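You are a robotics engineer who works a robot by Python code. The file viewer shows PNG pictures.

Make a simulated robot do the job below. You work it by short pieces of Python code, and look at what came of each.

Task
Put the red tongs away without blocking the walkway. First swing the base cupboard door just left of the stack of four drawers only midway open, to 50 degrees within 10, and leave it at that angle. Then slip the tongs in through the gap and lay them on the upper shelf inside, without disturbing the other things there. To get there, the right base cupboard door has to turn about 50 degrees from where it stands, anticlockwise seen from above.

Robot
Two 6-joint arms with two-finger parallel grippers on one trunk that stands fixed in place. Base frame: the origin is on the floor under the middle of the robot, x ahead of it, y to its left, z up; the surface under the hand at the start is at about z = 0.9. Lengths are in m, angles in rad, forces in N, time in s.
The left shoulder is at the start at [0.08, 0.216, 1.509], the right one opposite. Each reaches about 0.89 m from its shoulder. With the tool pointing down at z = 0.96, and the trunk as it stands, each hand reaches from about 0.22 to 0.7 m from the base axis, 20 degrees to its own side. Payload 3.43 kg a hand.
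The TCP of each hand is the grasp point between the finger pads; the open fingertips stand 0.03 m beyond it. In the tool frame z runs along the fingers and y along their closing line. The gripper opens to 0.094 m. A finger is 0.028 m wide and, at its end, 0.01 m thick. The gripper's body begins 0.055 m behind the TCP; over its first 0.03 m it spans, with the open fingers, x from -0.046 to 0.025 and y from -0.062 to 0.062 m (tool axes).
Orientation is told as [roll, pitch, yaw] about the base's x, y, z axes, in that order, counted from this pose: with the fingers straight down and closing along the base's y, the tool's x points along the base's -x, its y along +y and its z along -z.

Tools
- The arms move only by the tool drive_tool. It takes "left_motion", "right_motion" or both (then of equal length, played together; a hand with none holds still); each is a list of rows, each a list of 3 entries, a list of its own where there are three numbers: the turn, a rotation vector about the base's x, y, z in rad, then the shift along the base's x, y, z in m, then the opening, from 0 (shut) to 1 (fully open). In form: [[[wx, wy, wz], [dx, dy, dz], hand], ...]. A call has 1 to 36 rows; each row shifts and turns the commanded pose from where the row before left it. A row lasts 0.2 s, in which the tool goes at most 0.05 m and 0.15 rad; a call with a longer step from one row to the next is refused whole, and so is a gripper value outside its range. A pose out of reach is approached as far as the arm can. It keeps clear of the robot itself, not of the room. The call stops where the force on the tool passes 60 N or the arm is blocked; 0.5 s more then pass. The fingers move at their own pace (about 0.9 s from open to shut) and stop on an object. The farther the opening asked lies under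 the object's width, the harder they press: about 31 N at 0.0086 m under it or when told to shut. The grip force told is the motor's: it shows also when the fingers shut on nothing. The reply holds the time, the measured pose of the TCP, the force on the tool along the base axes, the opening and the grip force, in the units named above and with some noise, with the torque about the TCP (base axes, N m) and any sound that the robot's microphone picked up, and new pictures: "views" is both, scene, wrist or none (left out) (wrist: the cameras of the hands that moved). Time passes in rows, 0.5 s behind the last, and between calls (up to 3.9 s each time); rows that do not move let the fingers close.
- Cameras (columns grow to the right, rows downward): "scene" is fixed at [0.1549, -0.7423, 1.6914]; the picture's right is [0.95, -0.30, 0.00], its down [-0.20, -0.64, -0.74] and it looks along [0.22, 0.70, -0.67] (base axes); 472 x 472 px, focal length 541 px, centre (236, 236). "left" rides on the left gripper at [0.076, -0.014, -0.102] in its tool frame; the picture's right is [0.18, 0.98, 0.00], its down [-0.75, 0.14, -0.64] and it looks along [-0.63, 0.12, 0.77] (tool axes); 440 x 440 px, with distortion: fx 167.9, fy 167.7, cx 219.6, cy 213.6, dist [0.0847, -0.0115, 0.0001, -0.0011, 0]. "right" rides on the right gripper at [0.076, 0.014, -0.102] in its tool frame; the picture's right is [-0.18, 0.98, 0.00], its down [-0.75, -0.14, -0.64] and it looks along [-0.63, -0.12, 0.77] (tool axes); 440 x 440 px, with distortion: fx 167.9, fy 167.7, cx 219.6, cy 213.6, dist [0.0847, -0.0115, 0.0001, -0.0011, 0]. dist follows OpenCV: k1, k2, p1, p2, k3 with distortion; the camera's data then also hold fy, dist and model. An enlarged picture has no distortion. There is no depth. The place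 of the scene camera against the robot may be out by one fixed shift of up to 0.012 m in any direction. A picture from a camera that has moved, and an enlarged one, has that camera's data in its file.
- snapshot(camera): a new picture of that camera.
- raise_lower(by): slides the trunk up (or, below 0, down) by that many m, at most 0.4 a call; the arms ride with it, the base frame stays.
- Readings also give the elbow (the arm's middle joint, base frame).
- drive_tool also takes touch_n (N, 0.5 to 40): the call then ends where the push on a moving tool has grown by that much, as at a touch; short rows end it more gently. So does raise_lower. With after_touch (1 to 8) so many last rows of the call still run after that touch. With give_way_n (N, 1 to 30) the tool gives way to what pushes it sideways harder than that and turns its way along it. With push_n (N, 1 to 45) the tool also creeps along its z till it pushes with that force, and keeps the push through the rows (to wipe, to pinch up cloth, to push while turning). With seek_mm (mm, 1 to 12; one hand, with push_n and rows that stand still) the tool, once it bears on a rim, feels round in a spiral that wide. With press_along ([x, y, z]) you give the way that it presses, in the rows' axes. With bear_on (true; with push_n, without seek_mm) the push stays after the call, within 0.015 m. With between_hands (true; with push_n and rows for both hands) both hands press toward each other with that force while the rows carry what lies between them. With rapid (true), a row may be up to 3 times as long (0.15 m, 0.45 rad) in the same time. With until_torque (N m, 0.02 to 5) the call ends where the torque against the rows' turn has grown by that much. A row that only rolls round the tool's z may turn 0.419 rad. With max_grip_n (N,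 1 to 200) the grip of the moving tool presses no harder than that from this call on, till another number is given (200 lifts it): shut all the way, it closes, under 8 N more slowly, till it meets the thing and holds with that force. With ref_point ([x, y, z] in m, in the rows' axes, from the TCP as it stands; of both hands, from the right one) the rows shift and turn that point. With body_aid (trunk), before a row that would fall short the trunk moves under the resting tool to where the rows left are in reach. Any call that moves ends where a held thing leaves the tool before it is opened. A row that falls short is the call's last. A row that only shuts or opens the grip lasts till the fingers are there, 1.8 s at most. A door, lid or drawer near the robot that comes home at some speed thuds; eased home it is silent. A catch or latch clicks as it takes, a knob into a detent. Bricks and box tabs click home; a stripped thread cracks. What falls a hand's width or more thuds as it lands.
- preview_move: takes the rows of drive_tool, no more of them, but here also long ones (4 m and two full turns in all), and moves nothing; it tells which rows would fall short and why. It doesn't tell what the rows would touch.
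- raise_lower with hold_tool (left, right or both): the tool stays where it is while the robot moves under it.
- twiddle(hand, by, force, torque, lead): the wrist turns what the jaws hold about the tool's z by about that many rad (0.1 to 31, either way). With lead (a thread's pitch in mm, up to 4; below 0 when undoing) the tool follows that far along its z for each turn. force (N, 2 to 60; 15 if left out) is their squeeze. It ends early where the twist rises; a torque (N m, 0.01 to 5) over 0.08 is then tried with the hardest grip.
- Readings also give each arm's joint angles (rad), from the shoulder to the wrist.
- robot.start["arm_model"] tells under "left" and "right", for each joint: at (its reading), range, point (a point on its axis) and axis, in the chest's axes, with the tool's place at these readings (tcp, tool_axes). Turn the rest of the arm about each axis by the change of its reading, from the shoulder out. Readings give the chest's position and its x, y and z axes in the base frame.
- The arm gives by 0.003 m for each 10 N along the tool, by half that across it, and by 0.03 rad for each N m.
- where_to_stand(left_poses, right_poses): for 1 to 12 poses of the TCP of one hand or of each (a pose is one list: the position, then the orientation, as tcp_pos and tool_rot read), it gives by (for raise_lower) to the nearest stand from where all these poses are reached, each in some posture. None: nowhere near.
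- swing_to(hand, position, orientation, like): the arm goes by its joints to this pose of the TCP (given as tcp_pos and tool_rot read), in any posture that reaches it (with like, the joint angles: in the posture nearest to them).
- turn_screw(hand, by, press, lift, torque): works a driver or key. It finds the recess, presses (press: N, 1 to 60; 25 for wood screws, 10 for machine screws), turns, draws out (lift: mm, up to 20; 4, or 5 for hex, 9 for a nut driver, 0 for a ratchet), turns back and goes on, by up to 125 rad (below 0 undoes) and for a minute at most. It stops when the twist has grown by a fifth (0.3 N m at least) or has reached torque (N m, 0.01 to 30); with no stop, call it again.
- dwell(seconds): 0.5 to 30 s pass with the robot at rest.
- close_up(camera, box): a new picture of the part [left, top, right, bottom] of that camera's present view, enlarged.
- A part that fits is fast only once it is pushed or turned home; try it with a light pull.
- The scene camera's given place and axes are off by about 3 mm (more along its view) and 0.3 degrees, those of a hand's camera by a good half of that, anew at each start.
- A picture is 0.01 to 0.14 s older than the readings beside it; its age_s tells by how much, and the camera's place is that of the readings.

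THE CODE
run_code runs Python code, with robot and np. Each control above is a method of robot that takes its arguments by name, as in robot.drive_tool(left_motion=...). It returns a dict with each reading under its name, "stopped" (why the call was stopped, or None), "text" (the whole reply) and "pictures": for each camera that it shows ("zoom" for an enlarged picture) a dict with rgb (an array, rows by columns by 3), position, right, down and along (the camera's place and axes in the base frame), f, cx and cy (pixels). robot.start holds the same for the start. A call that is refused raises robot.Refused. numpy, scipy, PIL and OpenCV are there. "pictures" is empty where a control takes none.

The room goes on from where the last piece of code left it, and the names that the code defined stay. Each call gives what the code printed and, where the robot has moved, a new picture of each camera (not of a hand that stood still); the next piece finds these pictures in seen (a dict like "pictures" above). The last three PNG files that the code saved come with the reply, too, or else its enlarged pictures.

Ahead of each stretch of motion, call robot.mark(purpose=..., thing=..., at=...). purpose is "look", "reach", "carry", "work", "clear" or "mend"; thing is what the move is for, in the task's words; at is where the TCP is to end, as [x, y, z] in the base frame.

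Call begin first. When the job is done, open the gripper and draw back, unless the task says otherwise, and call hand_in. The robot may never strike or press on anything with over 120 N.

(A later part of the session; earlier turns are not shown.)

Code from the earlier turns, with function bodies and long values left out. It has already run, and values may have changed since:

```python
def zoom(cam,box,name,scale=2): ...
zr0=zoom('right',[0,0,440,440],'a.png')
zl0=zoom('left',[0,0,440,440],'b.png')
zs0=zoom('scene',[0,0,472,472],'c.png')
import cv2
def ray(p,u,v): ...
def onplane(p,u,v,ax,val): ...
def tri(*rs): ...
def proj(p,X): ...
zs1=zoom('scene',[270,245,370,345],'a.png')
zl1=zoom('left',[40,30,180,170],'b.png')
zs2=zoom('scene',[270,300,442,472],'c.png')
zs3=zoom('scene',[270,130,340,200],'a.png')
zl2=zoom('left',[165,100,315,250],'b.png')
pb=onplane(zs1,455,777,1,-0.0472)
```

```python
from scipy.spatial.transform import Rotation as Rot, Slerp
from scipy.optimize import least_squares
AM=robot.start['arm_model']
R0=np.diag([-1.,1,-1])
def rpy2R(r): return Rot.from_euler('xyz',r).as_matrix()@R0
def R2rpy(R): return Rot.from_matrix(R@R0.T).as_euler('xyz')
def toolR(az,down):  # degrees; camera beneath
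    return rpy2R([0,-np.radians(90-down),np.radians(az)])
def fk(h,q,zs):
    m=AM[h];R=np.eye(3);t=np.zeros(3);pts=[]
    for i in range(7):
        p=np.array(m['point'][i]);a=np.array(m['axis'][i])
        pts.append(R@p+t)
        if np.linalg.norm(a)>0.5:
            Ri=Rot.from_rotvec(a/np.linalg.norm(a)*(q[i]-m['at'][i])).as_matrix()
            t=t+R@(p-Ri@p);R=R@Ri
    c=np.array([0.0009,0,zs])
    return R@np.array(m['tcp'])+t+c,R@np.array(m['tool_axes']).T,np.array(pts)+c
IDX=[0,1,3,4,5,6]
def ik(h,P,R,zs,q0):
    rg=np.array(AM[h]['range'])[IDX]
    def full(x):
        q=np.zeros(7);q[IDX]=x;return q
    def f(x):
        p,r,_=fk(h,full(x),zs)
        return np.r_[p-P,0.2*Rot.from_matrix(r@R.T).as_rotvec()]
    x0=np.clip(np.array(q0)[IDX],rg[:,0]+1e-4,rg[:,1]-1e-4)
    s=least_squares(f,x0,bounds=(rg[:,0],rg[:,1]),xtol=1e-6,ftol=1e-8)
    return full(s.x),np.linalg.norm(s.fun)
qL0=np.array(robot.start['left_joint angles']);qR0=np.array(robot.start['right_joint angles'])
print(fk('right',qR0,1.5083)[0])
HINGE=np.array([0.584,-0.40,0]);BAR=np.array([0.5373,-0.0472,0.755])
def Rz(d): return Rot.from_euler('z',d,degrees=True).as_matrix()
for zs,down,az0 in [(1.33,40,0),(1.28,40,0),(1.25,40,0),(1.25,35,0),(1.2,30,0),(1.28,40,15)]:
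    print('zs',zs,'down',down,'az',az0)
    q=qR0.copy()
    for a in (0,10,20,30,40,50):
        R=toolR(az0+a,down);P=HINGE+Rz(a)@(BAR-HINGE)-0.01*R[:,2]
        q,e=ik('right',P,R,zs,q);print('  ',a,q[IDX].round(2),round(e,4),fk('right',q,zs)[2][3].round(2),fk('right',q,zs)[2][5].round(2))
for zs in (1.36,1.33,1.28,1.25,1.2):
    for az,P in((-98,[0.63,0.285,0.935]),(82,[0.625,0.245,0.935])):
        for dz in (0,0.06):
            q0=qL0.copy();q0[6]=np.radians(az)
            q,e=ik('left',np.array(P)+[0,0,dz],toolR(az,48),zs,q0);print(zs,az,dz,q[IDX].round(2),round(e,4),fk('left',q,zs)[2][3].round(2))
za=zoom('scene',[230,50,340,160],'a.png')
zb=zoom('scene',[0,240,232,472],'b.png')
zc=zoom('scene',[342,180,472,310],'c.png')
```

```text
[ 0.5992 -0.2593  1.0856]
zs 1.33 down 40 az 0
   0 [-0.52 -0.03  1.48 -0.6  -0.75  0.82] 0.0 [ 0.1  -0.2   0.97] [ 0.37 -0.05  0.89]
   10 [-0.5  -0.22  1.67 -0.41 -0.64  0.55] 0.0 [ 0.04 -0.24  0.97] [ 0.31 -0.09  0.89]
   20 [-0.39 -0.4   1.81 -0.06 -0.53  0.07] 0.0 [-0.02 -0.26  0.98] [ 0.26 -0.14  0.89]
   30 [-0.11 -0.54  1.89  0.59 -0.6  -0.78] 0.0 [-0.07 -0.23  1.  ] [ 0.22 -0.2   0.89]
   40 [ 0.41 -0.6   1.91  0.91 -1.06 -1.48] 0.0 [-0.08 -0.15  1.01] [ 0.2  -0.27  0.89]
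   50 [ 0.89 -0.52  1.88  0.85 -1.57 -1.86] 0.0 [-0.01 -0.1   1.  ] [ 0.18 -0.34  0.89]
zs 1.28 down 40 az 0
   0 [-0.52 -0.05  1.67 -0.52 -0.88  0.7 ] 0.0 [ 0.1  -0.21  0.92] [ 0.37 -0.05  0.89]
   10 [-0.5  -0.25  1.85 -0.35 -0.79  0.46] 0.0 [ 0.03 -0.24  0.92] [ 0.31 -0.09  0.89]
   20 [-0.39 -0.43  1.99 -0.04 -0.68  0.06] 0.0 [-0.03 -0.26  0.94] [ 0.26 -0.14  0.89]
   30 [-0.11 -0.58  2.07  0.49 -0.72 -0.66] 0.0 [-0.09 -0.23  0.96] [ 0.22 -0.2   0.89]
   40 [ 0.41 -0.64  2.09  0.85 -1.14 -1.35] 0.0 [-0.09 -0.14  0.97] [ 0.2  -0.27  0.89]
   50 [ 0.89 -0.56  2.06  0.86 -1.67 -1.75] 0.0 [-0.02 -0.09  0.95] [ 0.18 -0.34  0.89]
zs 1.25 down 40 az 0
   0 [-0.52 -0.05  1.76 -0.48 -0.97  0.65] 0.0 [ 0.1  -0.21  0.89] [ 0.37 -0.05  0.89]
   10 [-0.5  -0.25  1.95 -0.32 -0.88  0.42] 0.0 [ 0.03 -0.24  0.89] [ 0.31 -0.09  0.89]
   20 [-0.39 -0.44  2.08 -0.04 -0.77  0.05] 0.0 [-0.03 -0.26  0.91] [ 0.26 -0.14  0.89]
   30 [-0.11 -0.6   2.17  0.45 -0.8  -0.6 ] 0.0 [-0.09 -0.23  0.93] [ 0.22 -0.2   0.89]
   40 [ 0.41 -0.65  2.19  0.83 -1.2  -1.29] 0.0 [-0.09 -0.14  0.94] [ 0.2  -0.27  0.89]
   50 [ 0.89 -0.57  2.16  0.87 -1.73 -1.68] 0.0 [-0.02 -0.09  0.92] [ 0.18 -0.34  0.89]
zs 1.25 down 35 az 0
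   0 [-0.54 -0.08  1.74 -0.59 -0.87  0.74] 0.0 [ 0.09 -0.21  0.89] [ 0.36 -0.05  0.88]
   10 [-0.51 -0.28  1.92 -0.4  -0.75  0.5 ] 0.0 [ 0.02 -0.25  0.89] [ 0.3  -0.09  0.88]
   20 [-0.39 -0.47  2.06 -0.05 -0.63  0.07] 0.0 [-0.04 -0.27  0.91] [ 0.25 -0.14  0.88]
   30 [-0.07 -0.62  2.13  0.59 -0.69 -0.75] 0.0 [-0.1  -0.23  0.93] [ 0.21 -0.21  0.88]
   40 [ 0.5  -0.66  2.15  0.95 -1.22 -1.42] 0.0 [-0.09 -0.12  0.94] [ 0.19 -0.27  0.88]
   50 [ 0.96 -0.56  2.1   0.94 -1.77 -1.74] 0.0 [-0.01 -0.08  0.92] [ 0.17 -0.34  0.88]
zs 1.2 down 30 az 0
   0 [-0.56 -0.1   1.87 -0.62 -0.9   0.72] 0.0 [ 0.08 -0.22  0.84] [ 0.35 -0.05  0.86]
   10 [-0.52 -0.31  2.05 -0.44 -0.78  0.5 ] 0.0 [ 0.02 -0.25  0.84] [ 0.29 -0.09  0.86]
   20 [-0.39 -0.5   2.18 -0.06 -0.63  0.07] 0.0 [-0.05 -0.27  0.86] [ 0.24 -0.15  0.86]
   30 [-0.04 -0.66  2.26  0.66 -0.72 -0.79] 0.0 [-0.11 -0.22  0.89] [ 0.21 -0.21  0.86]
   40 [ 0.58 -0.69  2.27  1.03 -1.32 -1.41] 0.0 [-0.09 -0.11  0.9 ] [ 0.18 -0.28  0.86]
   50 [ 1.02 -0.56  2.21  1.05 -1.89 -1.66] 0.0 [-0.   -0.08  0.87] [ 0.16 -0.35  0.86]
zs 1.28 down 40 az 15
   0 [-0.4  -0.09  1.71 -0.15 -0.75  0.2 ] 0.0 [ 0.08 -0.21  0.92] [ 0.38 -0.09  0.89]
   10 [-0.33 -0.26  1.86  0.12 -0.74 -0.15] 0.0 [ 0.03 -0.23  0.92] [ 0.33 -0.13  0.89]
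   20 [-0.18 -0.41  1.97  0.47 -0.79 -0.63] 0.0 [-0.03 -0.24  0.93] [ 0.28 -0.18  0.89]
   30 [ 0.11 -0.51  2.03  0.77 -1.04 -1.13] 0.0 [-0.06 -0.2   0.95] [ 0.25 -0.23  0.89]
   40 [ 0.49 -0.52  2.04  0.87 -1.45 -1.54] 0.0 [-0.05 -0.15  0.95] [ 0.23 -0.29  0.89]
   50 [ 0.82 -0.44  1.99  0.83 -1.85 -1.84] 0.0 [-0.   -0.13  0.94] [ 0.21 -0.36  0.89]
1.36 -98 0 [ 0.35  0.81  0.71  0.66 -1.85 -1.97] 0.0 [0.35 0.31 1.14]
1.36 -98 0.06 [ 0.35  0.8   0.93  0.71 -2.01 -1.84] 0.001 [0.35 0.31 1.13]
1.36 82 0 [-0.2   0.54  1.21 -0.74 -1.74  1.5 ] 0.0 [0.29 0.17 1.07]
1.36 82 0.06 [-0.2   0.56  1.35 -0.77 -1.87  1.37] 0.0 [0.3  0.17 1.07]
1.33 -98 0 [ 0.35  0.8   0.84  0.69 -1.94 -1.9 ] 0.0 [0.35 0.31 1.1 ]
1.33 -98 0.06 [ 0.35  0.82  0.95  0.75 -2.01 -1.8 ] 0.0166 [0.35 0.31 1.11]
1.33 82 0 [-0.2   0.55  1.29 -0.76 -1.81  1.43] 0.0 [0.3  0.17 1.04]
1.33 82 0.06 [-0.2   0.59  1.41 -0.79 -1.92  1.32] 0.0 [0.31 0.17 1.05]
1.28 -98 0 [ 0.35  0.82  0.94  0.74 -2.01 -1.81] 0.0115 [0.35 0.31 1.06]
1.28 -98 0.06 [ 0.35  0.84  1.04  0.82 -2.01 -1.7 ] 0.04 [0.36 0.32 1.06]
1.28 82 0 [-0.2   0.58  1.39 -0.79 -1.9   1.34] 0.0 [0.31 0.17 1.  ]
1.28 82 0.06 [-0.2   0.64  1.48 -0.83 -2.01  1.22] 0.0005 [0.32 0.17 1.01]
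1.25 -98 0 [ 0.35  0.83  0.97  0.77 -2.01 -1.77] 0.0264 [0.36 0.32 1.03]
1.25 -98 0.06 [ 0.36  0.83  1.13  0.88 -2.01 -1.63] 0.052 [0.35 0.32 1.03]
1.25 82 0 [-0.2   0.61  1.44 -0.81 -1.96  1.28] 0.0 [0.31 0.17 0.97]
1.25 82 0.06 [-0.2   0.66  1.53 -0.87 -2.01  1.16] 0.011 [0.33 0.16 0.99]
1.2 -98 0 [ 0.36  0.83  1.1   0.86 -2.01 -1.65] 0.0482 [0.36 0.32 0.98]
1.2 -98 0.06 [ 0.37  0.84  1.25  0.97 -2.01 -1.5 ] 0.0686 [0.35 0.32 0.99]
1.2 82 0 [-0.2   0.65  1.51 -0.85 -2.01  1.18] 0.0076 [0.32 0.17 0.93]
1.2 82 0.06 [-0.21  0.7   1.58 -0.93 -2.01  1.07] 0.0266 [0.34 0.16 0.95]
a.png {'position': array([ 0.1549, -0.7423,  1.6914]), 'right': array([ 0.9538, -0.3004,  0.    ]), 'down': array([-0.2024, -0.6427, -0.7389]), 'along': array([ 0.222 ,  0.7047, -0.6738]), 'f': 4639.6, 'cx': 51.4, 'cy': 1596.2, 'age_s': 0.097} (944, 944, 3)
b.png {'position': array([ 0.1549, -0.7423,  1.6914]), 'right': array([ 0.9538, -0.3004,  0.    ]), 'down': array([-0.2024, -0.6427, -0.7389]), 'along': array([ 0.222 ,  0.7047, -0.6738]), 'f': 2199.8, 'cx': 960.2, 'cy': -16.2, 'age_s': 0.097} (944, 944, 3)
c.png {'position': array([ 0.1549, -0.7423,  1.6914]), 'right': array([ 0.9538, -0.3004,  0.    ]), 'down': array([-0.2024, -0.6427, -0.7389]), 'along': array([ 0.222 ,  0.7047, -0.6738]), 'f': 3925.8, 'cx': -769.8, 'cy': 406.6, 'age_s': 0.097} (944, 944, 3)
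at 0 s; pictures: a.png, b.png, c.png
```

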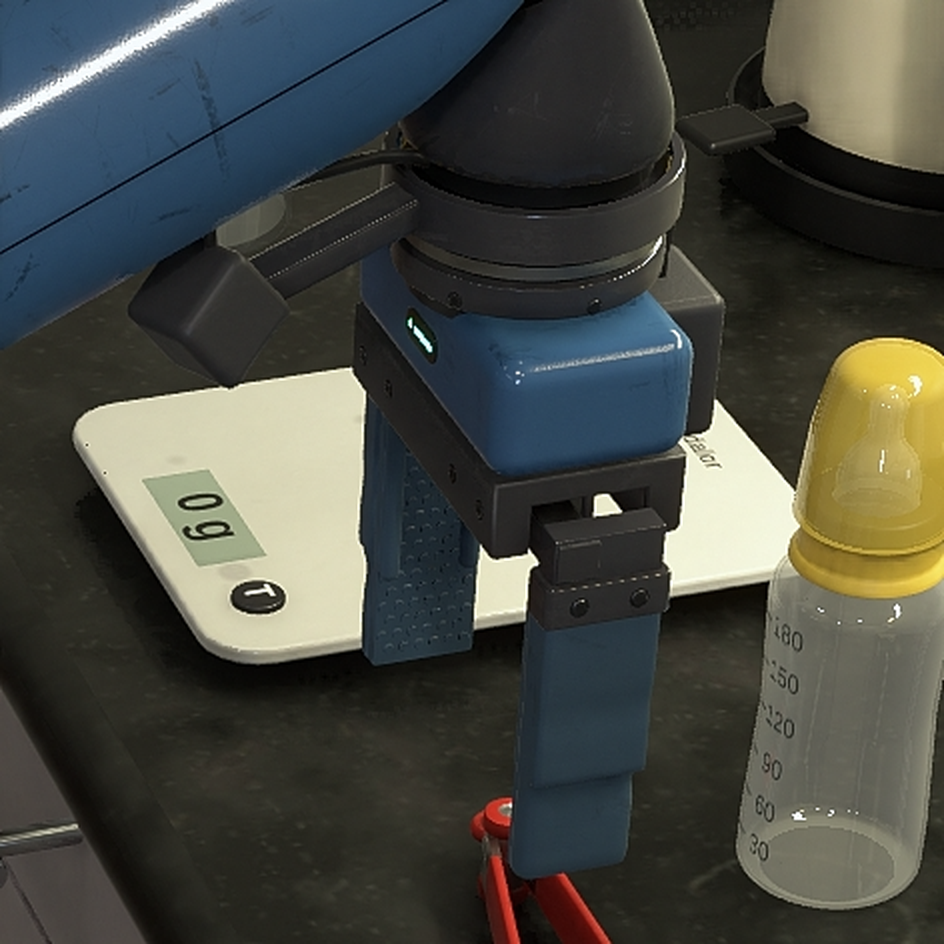

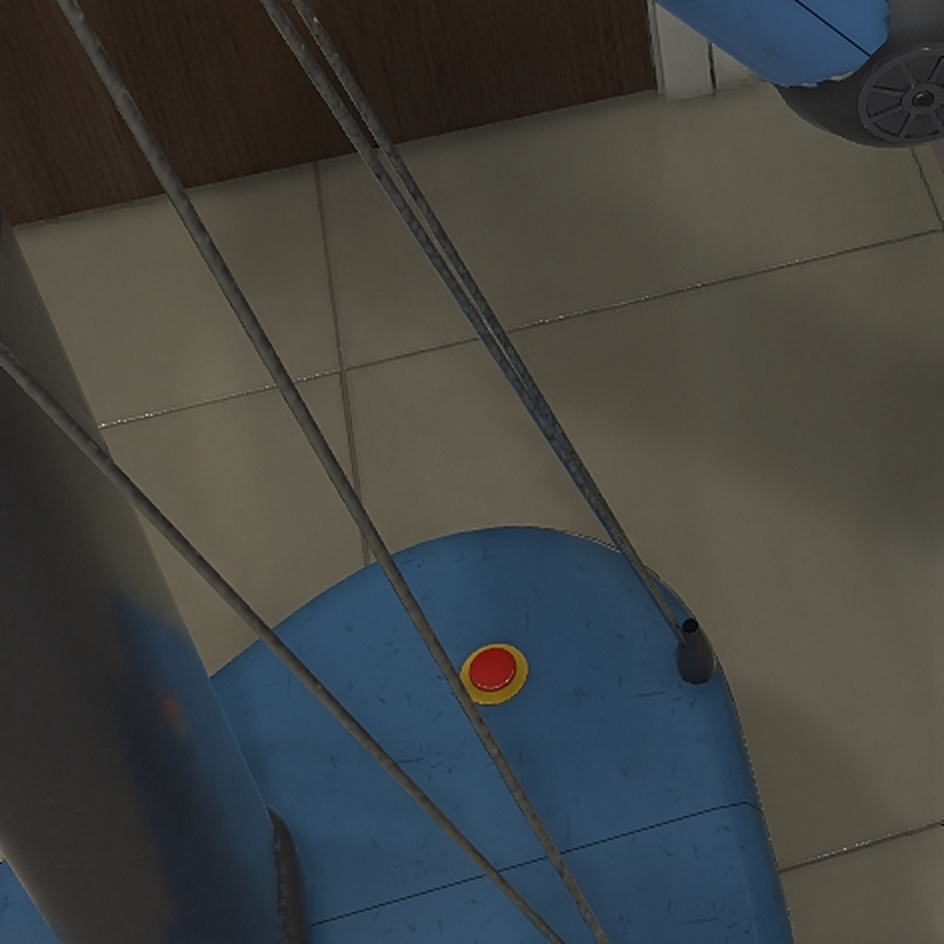

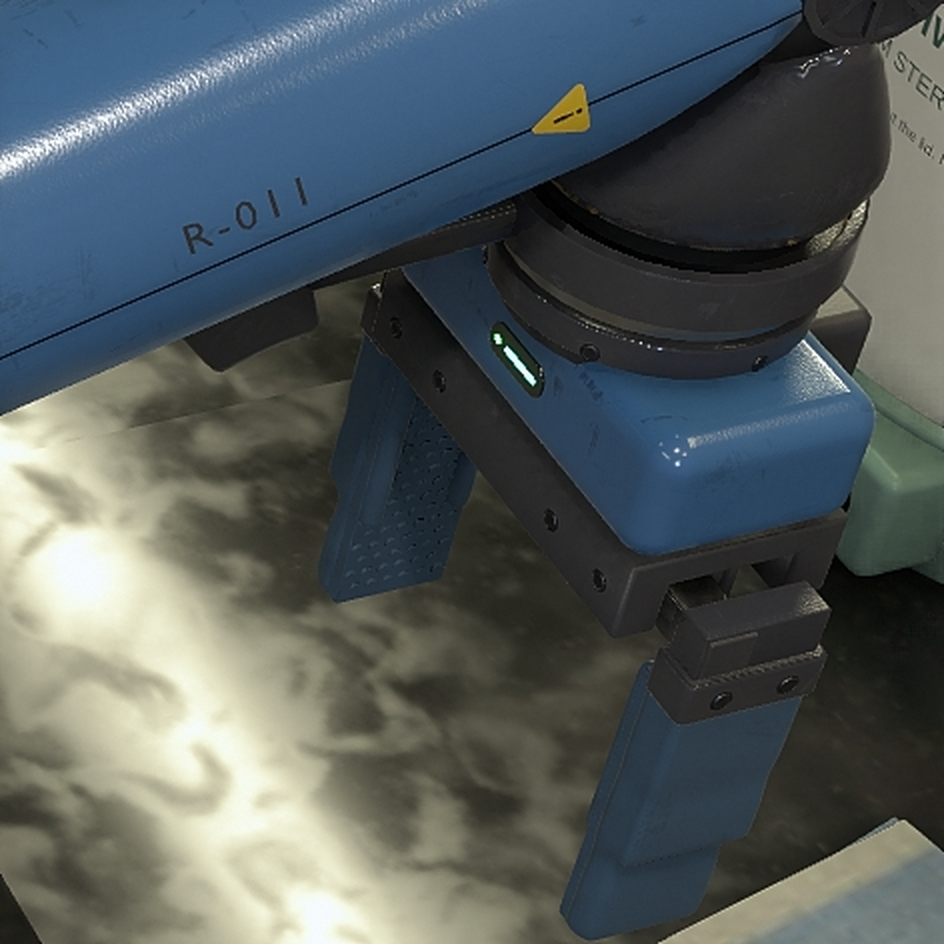

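```python
def plane(p,a,b):
    o,d1=ray(p,*a);_,d2=ray(p,*b);n=np.cross(d1,d2);n/=np.linalg.norm(n);return n,n@o
Ls=[plane(zb,(268,0),(680,635)),plane(zb,(299,0),(680,635))]
Rs=[plane(zb,(63,0),(603,940)),plane(zb,(0,352),(558,940))]
for i,(n1,c1) in enumerate(Ls):
    for j,(n2,c2) in enumerate(Rs):
        n1m=n1*[1,-1,1]
        print(i,j,[np.linalg.solve(np.array([n1m,n2,[0,0,1]]),[c1,c2,z]).round(3) for z in (0.2,0.3,0.8,1.2)])
for z in (0.15,0.2,0.25,0.3): print('base seam',z,onplane(zb,745,803,2,z),onplane(zb,315,923,2,z),onplane(zb,760,812,2,z-0.02),onplane(zb,720,665,2,z-0.02))
print('scale',[onplane(za,u,v,2,0.918).round(3) for u,v in((80,420),(225,655),(770,575))], tri(ray(za,258,596),ray(zl0,771,389)))
print('bottle top',onplane(za,885,360,1,0.331))
for zs,down,az0,az1 in [(1.38,45,0,20),(1.38,45,-10,25),(1.38,50,-10,25),(1.36,45,-20,30)]:
    print('zs',zs,'down',down,'az',az0,az1)
    q=qR0.copy()
    for a in (0,10,20,30,40,50):
        R=toolR(az0+(az1-az0)*a/50,down);P=HINGE+Rz(a)@(BAR-HINGE)-0.01*R[:,2]
        q,e=ik('right',P,R,zs,q);print('  ',a,q[IDX].round(2),round(e,4),fk('right',q,zs)[2][3].round(2),fk('right',q,zs)[2][5].round(2))
for zs in (1.39,1.38,1.37):
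    for dn in (42,45,48):
        for dz in (0,0.06,0.1):
            q0=qL0.copy();q0[6]=np.radians(-98)
            q,e=ik('left',np.array([0.629,0.275,0.934+dz]),toolR(-98,dn),zs,q0);print(zs,dn,dz,q[IDX].round(2),round(e,4))
```

```text
0 0 [array([ 0.197, -0.269,  0.2  ]), array([ 0.179, -0.252,  0.3  ]), array([ 0.09 , -0.167,  0.8  ]), array([ 0.018, -0.1  ,  1.2  ])]
0 1 [array([ 0.21 , -0.225,  0.2  ]), array([ 0.187, -0.226,  0.3  ]), array([ 0.071, -0.229,  0.8  ]), array([-0.021, -0.232,  1.2  ])]
1 0 [array([ 0.198, -0.274,  0.2  ]), array([ 0.181, -0.259,  0.3  ]), array([ 0.096, -0.188,  0.8  ]), array([ 0.028, -0.131,  1.2  ])]
1 1 [array([ 0.211, -0.227,  0.2  ]), array([ 0.189, -0.23 ,  0.3  ]), array([ 0.081, -0.246,  0.8  ]), array([-0.006, -0.259,  1.2  ])]
base seam 0.15 [0.2415 0.0613 0.15  ] [-0.0697  0.0654  0.15  ] [0.2517 0.0615 0.13  ] [0.2503 0.1892 0.13  ]
base seam 0.2 [0.2387 0.0352 0.2   ] [-0.0624  0.0392  0.2   ] [0.2486 0.0357 0.18  ] [0.2473 0.1594 0.18  ]
base seam 0.25 [0.2359 0.0092 0.25  ] [-0.0552  0.013   0.25  ] [0.2455 0.01   0.23  ] [0.2442 0.1295 0.23  ]
base seam 0.3 [ 0.2331 -0.0169  0.3   ] [-0.0479 -0.0132  0.3   ] [ 0.2424 -0.0157  0.28  ] [0.2412 0.0997 0.28  ]
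scale [array([0.599, 0.634, 0.918]), array([0.596, 0.474, 0.918]), array([0.782, 0.468, 0.918])] (array([0.6087, 0.4868, 0.9297]), [0.002344361464817507, 0.0023443614648175457])
bottle top [0.739  0.331  1.0687]
zs 1.38 down 45 az 0 20
   0 [-0.51  0.03  1.3  -0.57 -0.69  0.83] 0.0 [ 0.12 -0.19  1.02] [ 0.39 -0.05  0.91]
   10 [-0.53 -0.15  1.48 -0.53 -0.68  0.77] 0.0 [ 0.07 -0.22  1.02] [ 0.33 -0.07  0.91]
   20 [-0.53 -0.32  1.63 -0.48 -0.62  0.68] 0.0 [ 0.01 -0.26  1.02] [ 0.27 -0.11  0.91]
   30 [-0.45 -0.49  1.74 -0.35 -0.5   0.48] 0.0 [-0.04 -0.27  1.04] [ 0.22 -0.15  0.91]
   40 [-0.15 -0.63  1.8   0.24 -0.4  -0.32] 0.0 [-0.1  -0.24  1.06] [ 0.18 -0.2   0.91]
   50 [ 0.65 -0.67  1.81  0.89 -0.87 -1.5 ] 0.0 [-0.08 -0.1   1.07] [ 0.14 -0.26  0.91]
zs 1.38 down 45 az -10 25
   0 [-0.57  0.08  1.24 -0.71 -0.82  1.1 ] 0.0 [ 0.14 -0.18  1.02] [ 0.39 -0.02  0.91]
   10 [-0.59 -0.12  1.46 -0.65 -0.78  0.98] 0.0 [ 0.07 -0.22  1.02] [ 0.32 -0.05  0.91]
   20 [-0.57 -0.31  1.62 -0.57 -0.68  0.84] 0.0 [ 0.02 -0.26  1.02] [ 0.27 -0.1   0.91]
   30 [-0.46 -0.48  1.73 -0.4  -0.52  0.54] 0.0 [-0.04 -0.28  1.04] [ 0.22 -0.15  0.91]
   40 [-0.09 -0.62  1.8   0.39 -0.43 -0.51] 0.0 [-0.1  -0.23  1.06] [ 0.18 -0.21  0.91]
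   50 [ 0.72 -0.65  1.8   0.88 -1.   -1.6 ] 0.0 [-0.06 -0.09  1.07] [ 0.15 -0.27  0.91]
zs 1.38 down 50 az -10 25
   0 [-0.54  0.1   1.26 -0.58 -0.88  0.98] 0.0 [ 0.14 -0.18  1.02] [ 0.4  -0.02  0.92]
   10 [-0.56 -0.1   1.48 -0.52 -0.85  0.85] 0.0 [ 0.08 -0.22  1.02] [ 0.34 -0.05  0.92]
   20 [-0.54 -0.29  1.65 -0.44 -0.77  0.7 ] 0.0 [ 0.02 -0.25  1.02] [ 0.28 -0.09  0.92]
   30 [-0.44 -0.46  1.77 -0.27 -0.64  0.41] 0.0 [-0.04 -0.27  1.04] [ 0.23 -0.14  0.92]
   40 [-0.12 -0.61  1.83  0.24 -0.55 -0.35] 0.0 [-0.09 -0.24  1.06] [ 0.19 -0.2   0.92]
   50 [ 0.59 -0.65  1.85  0.75 -0.94 -1.4 ] 0.0 [-0.08 -0.11  1.07] [ 0.16 -0.27  0.92]
zs 1.36 down 45 az -20 30
   0 [-0.61  0.12  1.26 -0.76 -1.01  1.26] 0.0 [ 0.15 -0.17  1.  ] [0.39 0.   0.91]
   10 [-0.63 -0.1   1.51 -0.69 -0.93  1.1 ] 0.0 [ 0.08 -0.22  1.  ] [ 0.33 -0.03  0.91]
   20 [-0.61 -0.31  1.69 -0.61 -0.79  0.92] 0.0 [ 0.02 -0.26  1.  ] [ 0.27 -0.08  0.91]
   30 [-0.48 -0.5   1.81 -0.4  -0.58  0.56] 0.0 [-0.05 -0.28  1.02] [ 0.22 -0.14  0.91]
   40 [-0.04 -0.65  1.87  0.46 -0.51 -0.63] 0.0 [-0.11 -0.22  1.05] [ 0.18 -0.21  0.91]
   50 [ 0.77 -0.64  1.87  0.85 -1.14 -1.63] 0.0 [-0.05 -0.09  1.05] [ 0.15 -0.29  0.91]
1.39 42 0 [ 0.35  0.98  0.22  0.72 -1.65 -2.17] 0.0014
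1.39 42 0.06 [ 0.35  0.82  0.75  0.77 -1.93 -1.92] 0.0
1.39 42 0.1 [ 0.35  0.81  0.88  0.81 -2.01 -1.82] 0.0035
1.39 45 0 [ 0.34  0.88  0.45  0.69 -1.73 -2.08] 0.0
1.39 45 0.06 [ 0.34  0.8   0.81  0.73 -1.93 -1.9 ] 0.0
1.39 45 0.1 [ 0.34  0.8   0.92  0.77 -2.01 -1.81] 0.0049
1.39 48 0 [ 0.33  0.83  0.58  0.65 -1.75 -2.03] 0.0
1.39 48 0.06 [ 0.33  0.78  0.87  0.69 -1.94 -1.88] 0.0
1.39 48 0.1 [ 0.33  0.79  0.97  0.73 -2.01 -1.8 ] 0.0063
1.38 42 0 [ 0.35  0.92  0.39  0.73 -1.74 -2.1 ] 0.0
1.38 42 0.06 [ 0.35  0.81  0.79  0.78 -1.95 -1.89] 0.0
1.38 42 0.1 [ 0.35  0.82  0.88  0.83 -2.01 -1.81] 0.0086
1.38 45 0 [ 0.34  0.85  0.55  0.69 -1.77 -2.04] 0.0
1.38 45 0.06 [ 0.34  0.79  0.85  0.74 -1.96 -1.87] 0.0
1.38 45 0.1 [ 0.34  0.81  0.93  0.79 -2.01 -1.8 ] 0.01
1.38 48 0 [ 0.33  0.81  0.65  0.66 -1.79 -2.  ] 0.0
1.38 48 0.06 [ 0.33  0.78  0.9   0.7  -1.97 -1.86] 0.0
1.38 48 0.1 [ 0.33  0.79  0.98  0.74 -2.01 -1.79] 0.0114
1.37 42 0 [ 0.35  0.88  0.51  0.74 -1.79 -2.05] 0.0
1.37 42 0.06 [ 0.35  0.81  0.83  0.79 -1.98 -1.87] 0.0
1.37 42 0.1 [ 0.35  0.83  0.9   0.84 -2.01 -1.79] 0.0136
1.37 45 0 [ 0.34  0.83  0.62  0.7  -1.81 -2.01] 0.0
1.37 45 0.06 [ 0.34  0.79  0.88  0.75 -1.98 -1.85] 0.0
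1.37 45 0.1 [ 0.34  0.81  0.95  0.8  -2.01 -1.78] 0.015
1.37 48 0 [ 0.33  0.8   0.7   0.66 -1.83 -1.98] 0.0
1.37 48 0.06 [ 0.33  0.78  0.93  0.71 -1.99 -1.84] 0.0
1.37 48 0.1 [ 0.33  0.8   0.99  0.76 -2.01 -1.77] 0.0165
at 0 s; pictures: none, as the robot has not moved
```

```python
import itertools
def boxpts(x,y,z,n=(3,3,4)):
    return np.array(list(itertools.product(np.linspace(*x,n[0]),np.linspace(*y,n[1]),np.linspace(*z,n[2]))))
def handpts(h,w):
    s=-1 if h=='left' else 1
    d={}
    d['finger']=np.vstack([boxpts((-.014,.014),(k*w/2,k*(w/2+.01)),(-.0,.03)) for k in(1,-1)]+[boxpts((-.016,.016),(k*w/2,k*(w/2+.015)),(-.055,.005)) for k in(1,-1)])
    d['body']=np.vstack([boxpts((-.025,.025),(-.058,.058),(-.11,-.055),(3,7,4)),boxpts((-.046,-.025),(-.035,.035),(-.112,-.065))])
    c=np.array([.076,s*.014,-.102]);al=np.array([-.63,-s*.12,.77]);ri=np.array([-s*.18,.98,0]);dn=np.cross(al,ri)
    d['cam']=c+boxpts((-.015,.015),(-.015,.015),(-.028,.002),(2,2,2))@np.array([ri,dn,al])
    d['wrist']=np.array([[.04*np.cos(a),.04*np.sin(a),z] for a in np.linspace(0,6.28,12) for z in np.linspace(-.2,-.11,5)])
    return d
def sdbox(P,lo,hi):
    lo=np.array(lo);hi=np.array(hi);q=np.abs(P-(lo+hi)/2)-(hi-lo)/2
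    return np.linalg.norm(np.maximum(q,0),axis=1)+np.minimum(q.max(1),0)
def sdcyl(P,c,r,z0,z1):
    a=np.linalg.norm(P[:,:2]-c,axis=1)-r;b=np.abs(P[:,2]-(z0+z1)/2)-(z1-z0)/2
    return np.hypot(np.maximum(a,0),np.maximum(b,0))+np.minimum(np.maximum(a,b),0)
DOOR=[0.]
def todoor(P): return (P-HINGE)@Rz(DOOR[0])+HINGE
OBS={'counter':lambda P:sdbox(P,[.54,-1.5,.86],[1.2,.9,.9]),
 'ldoor':lambda P:sdbox(P,[.575,0,.12],[.595,.9,.866]),
 'lhandle':lambda P:sdbox(P,[.531,.039,.663],[.575,.052,.83]),
 'door':lambda P:sdbox(todoor(P),[.575,-.4,.12],[.595,-.002,.866]),
 'bar':lambda P:sdcyl(todoor(P),BAR[:2],.006,.663,.83),
 'bottle':lambda P:sdcyl(P,np.array([.741,.331]),.029,.9,1.075),
 'scale':lambda P:sdbox(P,[.585,.462,.9],[.81,.64,.925])}
def clear(h,P,R,w,q,zs,extra=None):
    out={}
    J=fk(h,q,zs)[2]
    parts={k:(P+v@R.T,0) for k,v in handpts(h,w).items()}
    if extra is not None: parts['held']=(P+extra@R.T,0)
    t=np.linspace(0,1,14)[:,None]
    parts['fore']=(J[3]+t*(J[5]-J[3]),.052);parts['upper']=(J[1]+t*(J[3]-J[1]),.065)
    for o,f in OBS.items():
        out[o]=min((float(f(p).min()-r),k) for k,(p,r) in parts.items())
    return out
def check(h,poses,q,zs,extra=None,verbose=True):
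    best={}
    for i,(P,R,g) in enumerate(poses):
        z=zs[i] if np.ndim(zs) else zs
        q,e=ik(h,P,R,z,q)
        if verbose: print(i,P.round(3),q[IDX].round(2),'err %.4f'%e)
        for o,(d,k) in clear(h,P,R,g*.094,q,z,extra).items():
            if o not in best or d<best[o][0]: best[o]=(round(d,4),k,i)
    print(best);return q
def bez(C,t):
    C=[np.array(c,float) for c in C]
    while len(C)>1: C=[a+(b-a)*t for a,b in zip(C,C[1:])]
    return C[0]
def ease(n,k=0.6):
    t=np.arange(1,n+1)/n;return (1-k)*t+k*(3*t*t-2*t**3)
def rows(P,R,poses):
    out=[]
    for p,r,g in poses:
        out.append([Rot.from_matrix(r@R.T).as_rotvec().tolist(),(p-P).tolist(),float(g)]);P,R=p,r
    print('rows',len(out),'max step',round(max(np.linalg.norm(o[1]) for o in out),3),round(max(np.linalg.norm(o[0]) for o in out),3))
    return out
def pose(r,h): return np.array(r[h+'_tcp_pos']),rpy2R(r[h+'_tool_rot'])
BAR=np.array([0.5373,-0.0472,0.752])
Rg=toolR(20,45);pre=BAR-0.06*Rg[:,2]
P0=np.array([0.5992,-0.2585,0.9855])
path=[(bez([P0,[0.46,-0.2,1.0],BAR-0.17*Rg[:,2],pre],t),toolR(20*min(1,t/.85),90-45*min(1,t/.85)),1-(1-.38)*min(1,t/.8)) for t in ease(12)]
q=check('right',path,qR0,1.408)
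for a in range(0,51,5):
    DOOR[0]=a;R=toolR(20+a,45);P=HINGE+Rz(a)@(BAR-HINGE)-0.01*R[:,2]
    q,e=ik('right',P,R,1.408,q);c=clear('right',P,R,.036,q,1.408);print(a,P,q[IDX].round(2),round(e,4),fk('right',q,1.408)[2][3].round(2),c['door'],c['counter'])
DOOR[0]=0
print(robot.where_to_stand(right_poses=[list(BAR-0.01*Rg[:,2])+list(R2rpy(Rg)),list(P)+list(R2rpy(R))])['text'])
```

```text
0 [ 0.581 -0.25   0.987] [ 0.07  0.44  1.55  0.   -1.95 -0.09] err 0.0000
1 [ 0.557 -0.237  0.985] [ 0.05  0.34  1.7   0.01 -1.94 -0.09] err 0.0000
2 [ 0.53  -0.22   0.979] [ 0.02  0.22  1.84  0.02 -1.89 -0.09] err 0.0000
3 [ 0.505 -0.198  0.967] [-0.03  0.1   1.95  0.02 -1.78 -0.08] err 0.0000
4 [ 0.483 -0.173  0.948] [-0.09 -0.03  2.02  0.02 -1.63 -0.06] err 0.0000
5 [ 0.469 -0.148  0.925] [-0.16 -0.13  2.02  0.02 -1.43 -0.04] err 0.0000
6 [ 0.461 -0.124  0.897] [-0.23 -0.2   1.97  0.01 -1.2  -0.02] err 0.0000
7 [ 0.461 -0.103  0.87 ] [-0.29 -0.23  1.87  0.   -0.98 -0.01] err 0.0000
8 [ 0.467 -0.086  0.844] [-0.32 -0.23  1.75  0.01 -0.78 -0.01] err 0.0000
9 [ 0.477 -0.074  0.822] [-0.34 -0.19  1.63  0.01 -0.65 -0.01] err 0.0000
10 [ 0.488 -0.066  0.805] [-0.35 -0.15  1.53 -0.01 -0.6   0.01] err 0.0000
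11 [ 0.497 -0.062  0.794] [-0.36 -0.11  1.46 -0.01 -0.57  0.01] err 0.0000
{'counter': (0.0365, 'finger', 4), 'ldoor': (0.063, 'finger', 11), 'lhandle': (0.0654, 'finger', 11), 'door': (0.0388, 'finger', 11), 'bar': (0.0151, 'finger', 11), 'bottle': (0.4085, 'finger', 11), 'scale': (0.4956, 'body', 11)}
0 [ 0.5307 -0.0496  0.7591] [-0.36  0.03  1.19 -0.01 -0.44  0.01] 0.0 [ 0.13 -0.2   1.05] (0.005531693157666329, 'finger') (0.02335828405399987, 'body')
5 [ 0.5003 -0.0556  0.7591] [-0.33 -0.05  1.29  0.17 -0.46 -0.23] 0.0 [ 0.1  -0.21  1.04] (0.005531693157666329, 'finger') (0.04332781796973164, 'body')
10 [ 0.4706 -0.0642  0.7591] [-0.29 -0.13  1.37  0.36 -0.49 -0.48] 0.0 [ 0.07 -0.22  1.04] (0.005531693157666218, 'finger') (0.06736009273259734, 'body')
15 [ 0.4418 -0.0754  0.7591] [-0.23 -0.2   1.43  0.53 -0.54 -0.74] 0.0 [ 0.04 -0.22  1.05] (0.005531693157666218, 'finger') (0.09192359863584934, 'body')
20 [ 0.414  -0.089   0.7591] [-0.15 -0.27  1.48  0.68 -0.62 -0.99] 0.0 [ 0.02 -0.22  1.05] (0.005531693157666329, 'finger') (0.11392506856902504, 'body')
25 [ 0.3876 -0.105   0.7591] [-0.04 -0.32  1.52  0.79 -0.74 -1.22] 0.0 [ 0.   -0.22  1.05] (0.005531693157666329, 'finger') (0.13396963827988062, 'body')
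30 [ 0.3626 -0.1232  0.7591] [ 0.1  -0.36  1.55  0.85 -0.89 -1.43] 0.0 [-0.01 -0.21  1.06] (0.005531693157666329, 'finger') (0.15315849355121686, 'body')
35 [ 0.3393 -0.1436  0.7591] [ 0.26 -0.38  1.56  0.87 -1.06 -1.62] 0.0 [-0.01 -0.19  1.06] (0.005531693157666329, 'finger') (0.1711725671651348, 'body')
40 [ 0.3179 -0.1659  0.7591] [ 0.43 -0.38  1.56  0.84 -1.24 -1.79] 0.0 [-0.01 -0.17  1.06] (0.005531693157666329, 'finger') (0.18777745850153973, 'body')
45 [ 0.2985 -0.19    0.7591] [ 0.59 -0.36  1.55  0.79 -1.41 -1.95] 0.0 [ 0.   -0.16  1.06] (0.005531693157666218, 'finger') (0.20278820263682934, 'body')
50 [ 0.2813 -0.2156  0.7591] [ 0.73 -0.32  1.52  0.71 -1.56 -2.1 ] 0.0 [ 0.02 -0.16  1.05] (0.005531693157666218, 'finger') (0.21605338422301326, 'body')
by: None
at 0 s; pictures: scene
```

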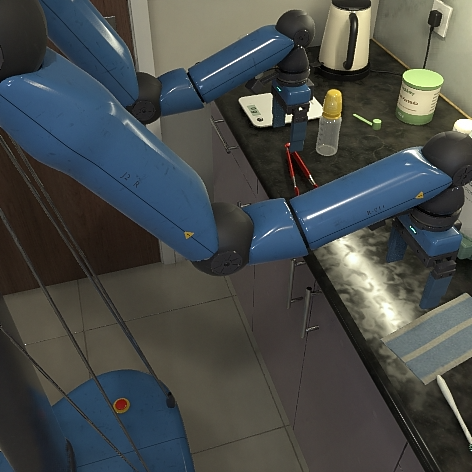

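```python
def wts(h,*ps):
    r=robot.where_to_stand(**{h+'_poses':[[float(x) for x in list(P)+list(R2rpy(R))] for P,R in ps]});return r.get('by')
import time;t0=time.time()
for a in (0,20,30,40,45,50):
    o=[]
    for rel,dn in((20,45),(0,45),(-25,45),(40,45),(20,10),(0,10)):
        R=toolR(rel+a,dn);P=HINGE+Rz(a)@(BAR-HINGE)-0.01*R[:,2]
        o.append(((rel,dn),wts('right',(P,R))))
    print(a,o,round(time.time()-t0,1))
```

```text
0 [((20, 45), -0.2), ((0, 45), -0.2), ((-25, 45), -0.3), ((40, 45), -0.2), ((20, 10), -0.3), ((0, 10), -0.3)] 0.7
20 [((20, 45), -0.1), ((0, 45), -0.1), ((-25, 45), -0.2), ((40, 45), -0.2), ((20, 10), -0.2), ((0, 10), -0.2)] 1.5
30 [((20, 45), -0.1), ((0, 45), -0.1), ((-25, 45), -0.1), ((40, 45), -0.2), ((20, 10), -0.2), ((0, 10), -0.2)] 2.3
40 [((20, 45), -0.1), ((0, 45), 0.0), ((-25, 45), -0.1), ((40, 45), -0.2), ((20, 10), -0.1), ((0, 10), None)] 3.1
45 [((20, 45), 0.0), ((0, 45), 0.0), ((-25, 45), -0.1), ((40, 45), -0.2), ((20, 10), None), ((0, 10), None)] 3.9
50 [((20, 45), -0.8), ((0, 45), None), ((-25, 45), None), ((40, 45), -0.1), ((20, 10), None), ((0, 10), -0.1)] 4.8
at 0 s; pictures: scene
```

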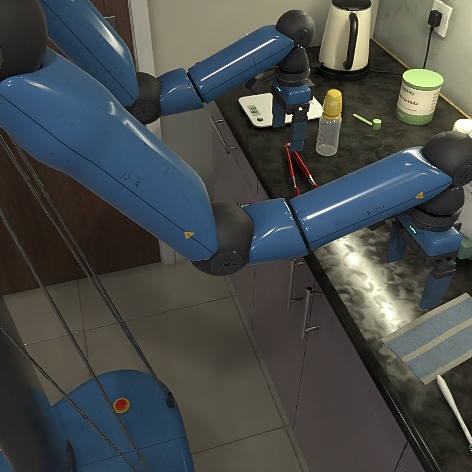

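```python
def pull(rel0,rel1,dn0,dn1,angles,zg=None):
    out=[]
    for a in angles:
        f=a/50;R=toolR(rel0+(rel1-rel0)*f+a,dn0+(dn1-dn0)*f);B=BAR.copy()
        if zg: B[2]=zg
        out.append((HINGE+Rz(a)@(B-HINGE)-0.01*R[:,2],R,0.))
    return out
PR,RR=pose(robot.start,'right')
def prev(dz,pl):
    ps=[(p+[0,0,dz],r,g) for p,r,g in path+pl]
    r=robot.preview_move(right_motion=rows(PR,RR,ps));print(r['text'])
A=list(range(0,51,5))
for dz,args in [(0.1,(20,20,45,45)),(0.1,(20,40,45,45)),(0.1,(20,0,45,45)),(0.1,(20,-30,45,45))]:
    print('==',dz,args);prev(dz,pull(*args,A))
```

```text
== 0.1 (20, 20, 45, 45)
rows 23 max step 0.05 0.109
right hand would fall short: row 22, 23 (row 22: the arm would meet the robot's body; short by 0.03 m and 0.087 rad; the last pose is in reach with the trunk moved by -0.7 m; with body_aid the robot looks for a place from which the rows are in reach)
== 0.1 (20, 40, 45, 45)
rows 23 max step 0.05 0.122
every row is in reach
== 0.1 (20, 0, 45, 45)
rows 23 max step 0.05 0.109
right hand would fall short: row 21, 22, 23 (row 21: the arm would meet the robot's body; short by 0.005 m and 0.017 rad; the last pose is in reach with the trunk moved by -0.75 m; with body_aid the robot looks for a place from which the rows are in reach)
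== 0.1 (20, -30, 45, 45)
rows 23 max step 0.05 0.109
right hand would fall short: row 23 (row 23: the arm would meet the robot's body; short by 0.03 m and 0.0 rad; no clear posture reaches the last pose from here; it does with the tool turned by [-0.175, -0.07, -0.192] rad about the base axes; with body_aid the robot looks for a place from which the rows are in reach)
at 0 s; pictures: scene
```

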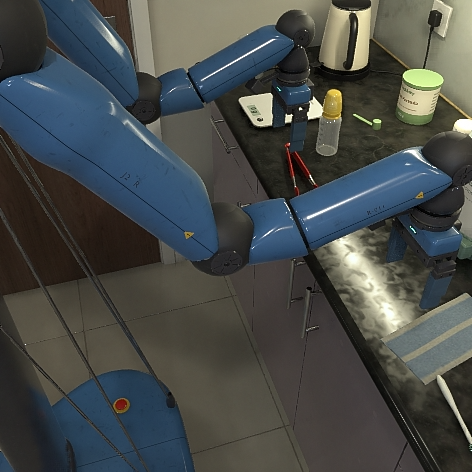

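```python
def approach(az,dn,zg,g=.34):
    B=BAR.copy();B[2]=zg
    Rg=toolR(az,dn);pre=B-0.06*Rg[:,2]
    return [(bez([P0,[0.46,-0.22,1.0],B-0.18*Rg[:,2],pre],t),toolR(az*min(1,t/.85),90-(90-dn)*min(1,t/.85)),1-(1-g)*min(1,t/.8)) for t in ease(12)]
A=[0,5,10,15,20,25,30,35,40,45,50,54]
for dz,rel0,rel1,dn,zg in [(0.1,25,30,45,.735),(0.1,25,35,45,.735),(0.1,30,30,42,.73),(0.1,25,25,42,.73)]:
    print('==',dz,rel0,rel1,dn,zg)
    path=approach(rel0,dn,zg);pl=pull(rel0,rel1,dn,dn,A,zg)
    prev(dz,pl)
    q=qR0
    for P,R,g in path: q,e=ik('right',P,R,1.508-dz,q)
    for a,(P,R,g) in zip(A,pl):
        DOOR[0]=a;q,e=ik('right',P,R,1.508-dz,q);c=clear('right',P,R,.032,q,1.508-dz)
        if a in(0,5,10,40,50): print(a,q[IDX].round(2),fk('right',q,1.508-dz)[2][3].round(3),round(c['door'][0],4),round(c['counter'][0],3))
    DOOR[0]=0
    P,R,_=pl[-2]
    ret=[(bez([P,P-0.06*R[:,2],P+[-0.06,-0.10,0.04]],t),toolR(50+rel1-25*t*t,dn),.34) for t in ease(6)]
    prev(dz,pl[:-1]+ret)
```

```text
== 0.1 25 30 45 0.735
rows 24 max step 0.05 0.114
every row is in reach
0 [-0.32  0.06  1.09  0.23 -0.38 -0.3 ] [ 0.137 -0.197  1.049] 0.0049 0.032
5 [-0.28 -0.02  1.19  0.43 -0.43 -0.57] [ 0.109 -0.207  1.045] 0.0048 0.051
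10 [-0.24 -0.1   1.27  0.6  -0.5  -0.82] [ 0.083 -0.215  1.044] 0.0047 0.071
40 [ 0.43 -0.29  1.44  0.82 -1.32 -1.92] [ 0.018 -0.187  1.051] 0.0041 0.185
50 [ 0.68 -0.24  1.4   0.67 -1.6  -2.21] [ 0.042 -0.185  1.047] 0.0039 0.212
rows 29 max step 0.05 0.124
right hand would fall short: row 25, 26, 27, 28, 29 (row 25: the arm would meet the robot's body; short by 0.011 m and 0.017 rad; the last pose is in reach with the trunk moved by -0.65 m; with body_aid the robot looks for a place from which the rows are in reach)
== 0.1 25 35 45 0.735
rows 24 max step 0.05 0.114
every row is in reach
0 [-0.32  0.06  1.09  0.23 -0.38 -0.3 ] [ 0.137 -0.197  1.049] 0.0049 0.032
5 [-0.28 -0.02  1.19  0.45 -0.44 -0.6 ] [ 0.109 -0.207  1.045] 0.0047 0.051
10 [-0.23 -0.09  1.27  0.62 -0.52 -0.86] [ 0.084 -0.215  1.044] 0.0045 0.071
40 [ 0.43 -0.27  1.42  0.8  -1.37 -1.96] [ 0.026 -0.191  1.049] 0.0034 0.182
50 [ 0.65 -0.21  1.37  0.64 -1.64 -2.25] [ 0.05  -0.192  1.046] 0.0031 0.206
rows 29 max step 0.05 0.124
right hand would fall short: row 27, 28, 29 (row 27: the arm would meet the robot's body; short by 0.025 m and 0.105 rad; the last pose is in reach with the trunk moved by -0.7 m; with body_aid the robot looks for a place from which the rows are in reach)
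== 0.1 30 30 42 0.73
rows 24 max step 0.05 0.125
every row is in reach
0 [-0.27  0.07  1.03  0.59 -0.34 -0.74] [ 0.142 -0.199  1.049] 0.0037 0.037
5 [-0.24 -0.01  1.13  0.73 -0.42 -0.95] [ 0.114 -0.208  1.045] 0.0037 0.056
10 [-0.19 -0.08  1.2   0.84 -0.51 -1.13] [ 0.089 -0.214  1.044] 0.0037 0.075
40 [ 0.47 -0.26  1.37  0.86 -1.35 -2.  ] [ 0.028 -0.189  1.049] 0.0037 0.188
50 [ 0.71 -0.21  1.32  0.69 -1.62 -2.26] [ 0.052 -0.191  1.046] 0.0037 0.214
rows 29 max step 0.05 0.125
right hand would fall short: row 27, 28, 29 (row 27: the arm would meet the robot's body; short by 0.027 m and 0.105 rad; another posture of the arm reaches the last pose; with body_aid the robot looks for a place from which the rows are in reach)
== 0.1 25 25 42 0.73
rows 24 max step 0.05 0.12
every row is in reach
0 [-0.31  0.06  1.04  0.33 -0.29 -0.4 ] [ 0.138 -0.197  1.049] 0.0048 0.04
5 [-0.28 -0.02  1.14  0.55 -0.35 -0.69] [ 0.109 -0.207  1.045] 0.0048 0.059
10 [-0.23 -0.1   1.22  0.73 -0.42 -0.94] [ 0.083 -0.215  1.044] 0.0048 0.078
40 [ 0.47 -0.3   1.4   0.88 -1.29 -1.95] [ 0.017 -0.183  1.051] 0.0048 0.192
50 [ 0.74 -0.24  1.35  0.72 -1.58 -2.22] [ 0.044 -0.182  1.047] 0.0048 0.219
rows 29 max step 0.05 0.124
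right hand would fall short: row 25, 26, 27, 28, 29 (row 25: the arm would meet the robot's body; short by 0.021 m and 0.035 rad; another posture of the arm reaches the last pose; with body_aid the robot looks for a place from which the rows are in reach)
at 0 s; pictures: scene
```

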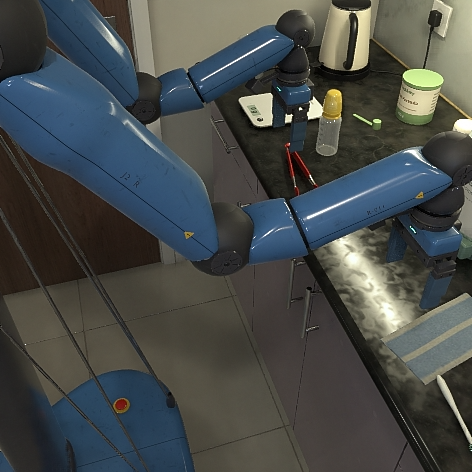

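```python
ZG=.735;BAR[2]=ZG
path=approach(25,45,ZG);pl=pull(25,30,45,45,A,ZG)
P,R,_=pl[-2]
ret=[(bez([P,P+[-0.012,-0.07,0.0],P+[-0.03,-0.15,0.0]],t),R,.34) for t in ease(6)]
prev(0.1,pl[:-1]+ret)
Rg=toolR(25,45);G=BAR-0.01*Rg[:,2]
robot.mark(purpose='reach',thing='handle of the right base cupboard door',at=G.tolist())
r=robot.raise_lower(by=-0.10);print(r['text'])
P0,RR=pose(r,'right')
pre=BAR-0.06*Rg[:,2]
path=[(bez([P0,[0.46,-0.22,1.0],BAR-0.18*Rg[:,2],pre],t),toolR(25*min(1,t/.85),90-45*min(1,t/.85)),1-(1-.34)*min(1,t/.8)) for t in ease(12)]
check('right',path,r['right_joint angles'],r['chest position'][2],verbose=False)
assert not r['stopped']
r=robot.drive_tool(right_motion=rows(P0,RR,path));print(r['text'])
zr2=zoom('right',[130,60,310,240],'a.png')
zs4=zoom('scene',[250,245,370,365],'b.png')
```

```text
rows 29 max step 0.05 0.114
every row is in reach
clock: 1.8
left_tcp_pos: [0.5642, 0.1964, 0.9867]
left_tool_rot: [-0.001, 0.001, 0.0]
left_wrist_force: [0.2, 0.1, -0.3]
left_wrist_torque: [0.03, 0.03, 0.0]
left_gripper_width: 0.094
left_grasp_force: 0.1
left_joint angles: [-0.038, 0.417, 0.0, 1.585, 0.0, -2.002, 0.038]
left_elbow: [0.2617, 0.2064, 1.0908]
right_tcp_pos: [0.598, -0.2589, 0.9855]
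right_tool_rot: [0.0, 0.0, -0.001]
right_wrist_force: [0.2, 0.7, -0.3]
right_wrist_torque: [-0.01, 0.0, 0.01]
right_gripper_width: 0.0941
right_grasp_force: 0.1
right_joint angles: [0.084, 0.517, 0.0, 1.424, 0.0, -1.939, -0.084]
right_elbow: [0.291, -0.235, 1.114]
trunk travel left (down, up): [-0.74, 0.1]
chest position: [-0.0013, -0.0005, 1.4087]
chest axes: [[1.0, 0.0, 0.0], [0.0, 1.0, 0.0], [0.0, 0.0, 1.0]]
{'counter': (0.0336, 'finger', 4), 'ldoor': (0.0654, 'finger', 11), 'lhandle': (0.0691, 'finger', 11), 'door': (0.037, 'finger', 11), 'bar': (0.0136, 'finger', 11), 'bottle': (0.4171, 'finger', 11), 'scale': (0.505, 'body', 11)}
rows 12 max step 0.039 0.114
clock: 4.6
left_tcp_pos: [0.5638, 0.1975, 0.9867]
left_tool_rot: [-0.001, 0.001, 0.0]
left_wrist_force: [0.7, -0.3, 1.2]
left_wrist_torque: [0.01, -0.01, 0.01]
left_gripper_width: 0.094
left_grasp_force: 0.2
left_joint angles: [-0.038, 0.415, 0.0, 1.585, 0.0, -2.002, 0.038]
left_elbow: [0.2617, 0.2064, 1.0908]
right_tcp_pos: [0.4975, -0.0654, 0.7786]
right_tool_rot: [-0.004, -0.781, 0.442]
right_wrist_force: [-0.7, 0.5, -0.6]
right_wrist_torque: [-0.01, 0.0, -0.01]
right_gripper_width: 0.0318
right_grasp_force: 0.0
right_joint angles: [-0.3, -0.089, 0.0, 1.391, 0.187, -0.534, -0.262]
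right_elbow: [0.0849, -0.2138, 1.0455]
right joints allow a turn about the tool's z of: [3.142, -2.618]
trunk travel left (down, up): [-0.74, 0.1]
chest position: [-0.0011, -0.0005, 1.4087]
chest axes: [[1.0, 0.0, -0.0002], [0.0, 1.0, 0.0], [0.0002, 0.0, 1.0]]
a.png {'position': array([ 0.3773, -0.1064,  0.7982]), 'right': array([-0.2991,  0.9459,  0.1258]), 'down': array([ 0.1337, -0.089 ,  0.9871]), 'along': array([ 0.9448,  0.3121, -0.0998]), 'f': 841.0, 'cx': 437.0, 'cy': 738.0, 'age_s': 0.085} (880, 880, 3)
b.png {'position': array([ 0.1549, -0.7423,  1.6914]), 'right': array([ 0.9538, -0.3004,  0.    ]), 'down': array([-0.2024, -0.6427, -0.7389]), 'along': array([ 0.222 ,  0.7047, -0.6738]), 'f': 4253.0, 'cx': -110.2, 'cy': -70.8, 'age_s': 0.08} (944, 944, 3)
at 5 s; pictures: scene, right, left, a.png, b.png
```

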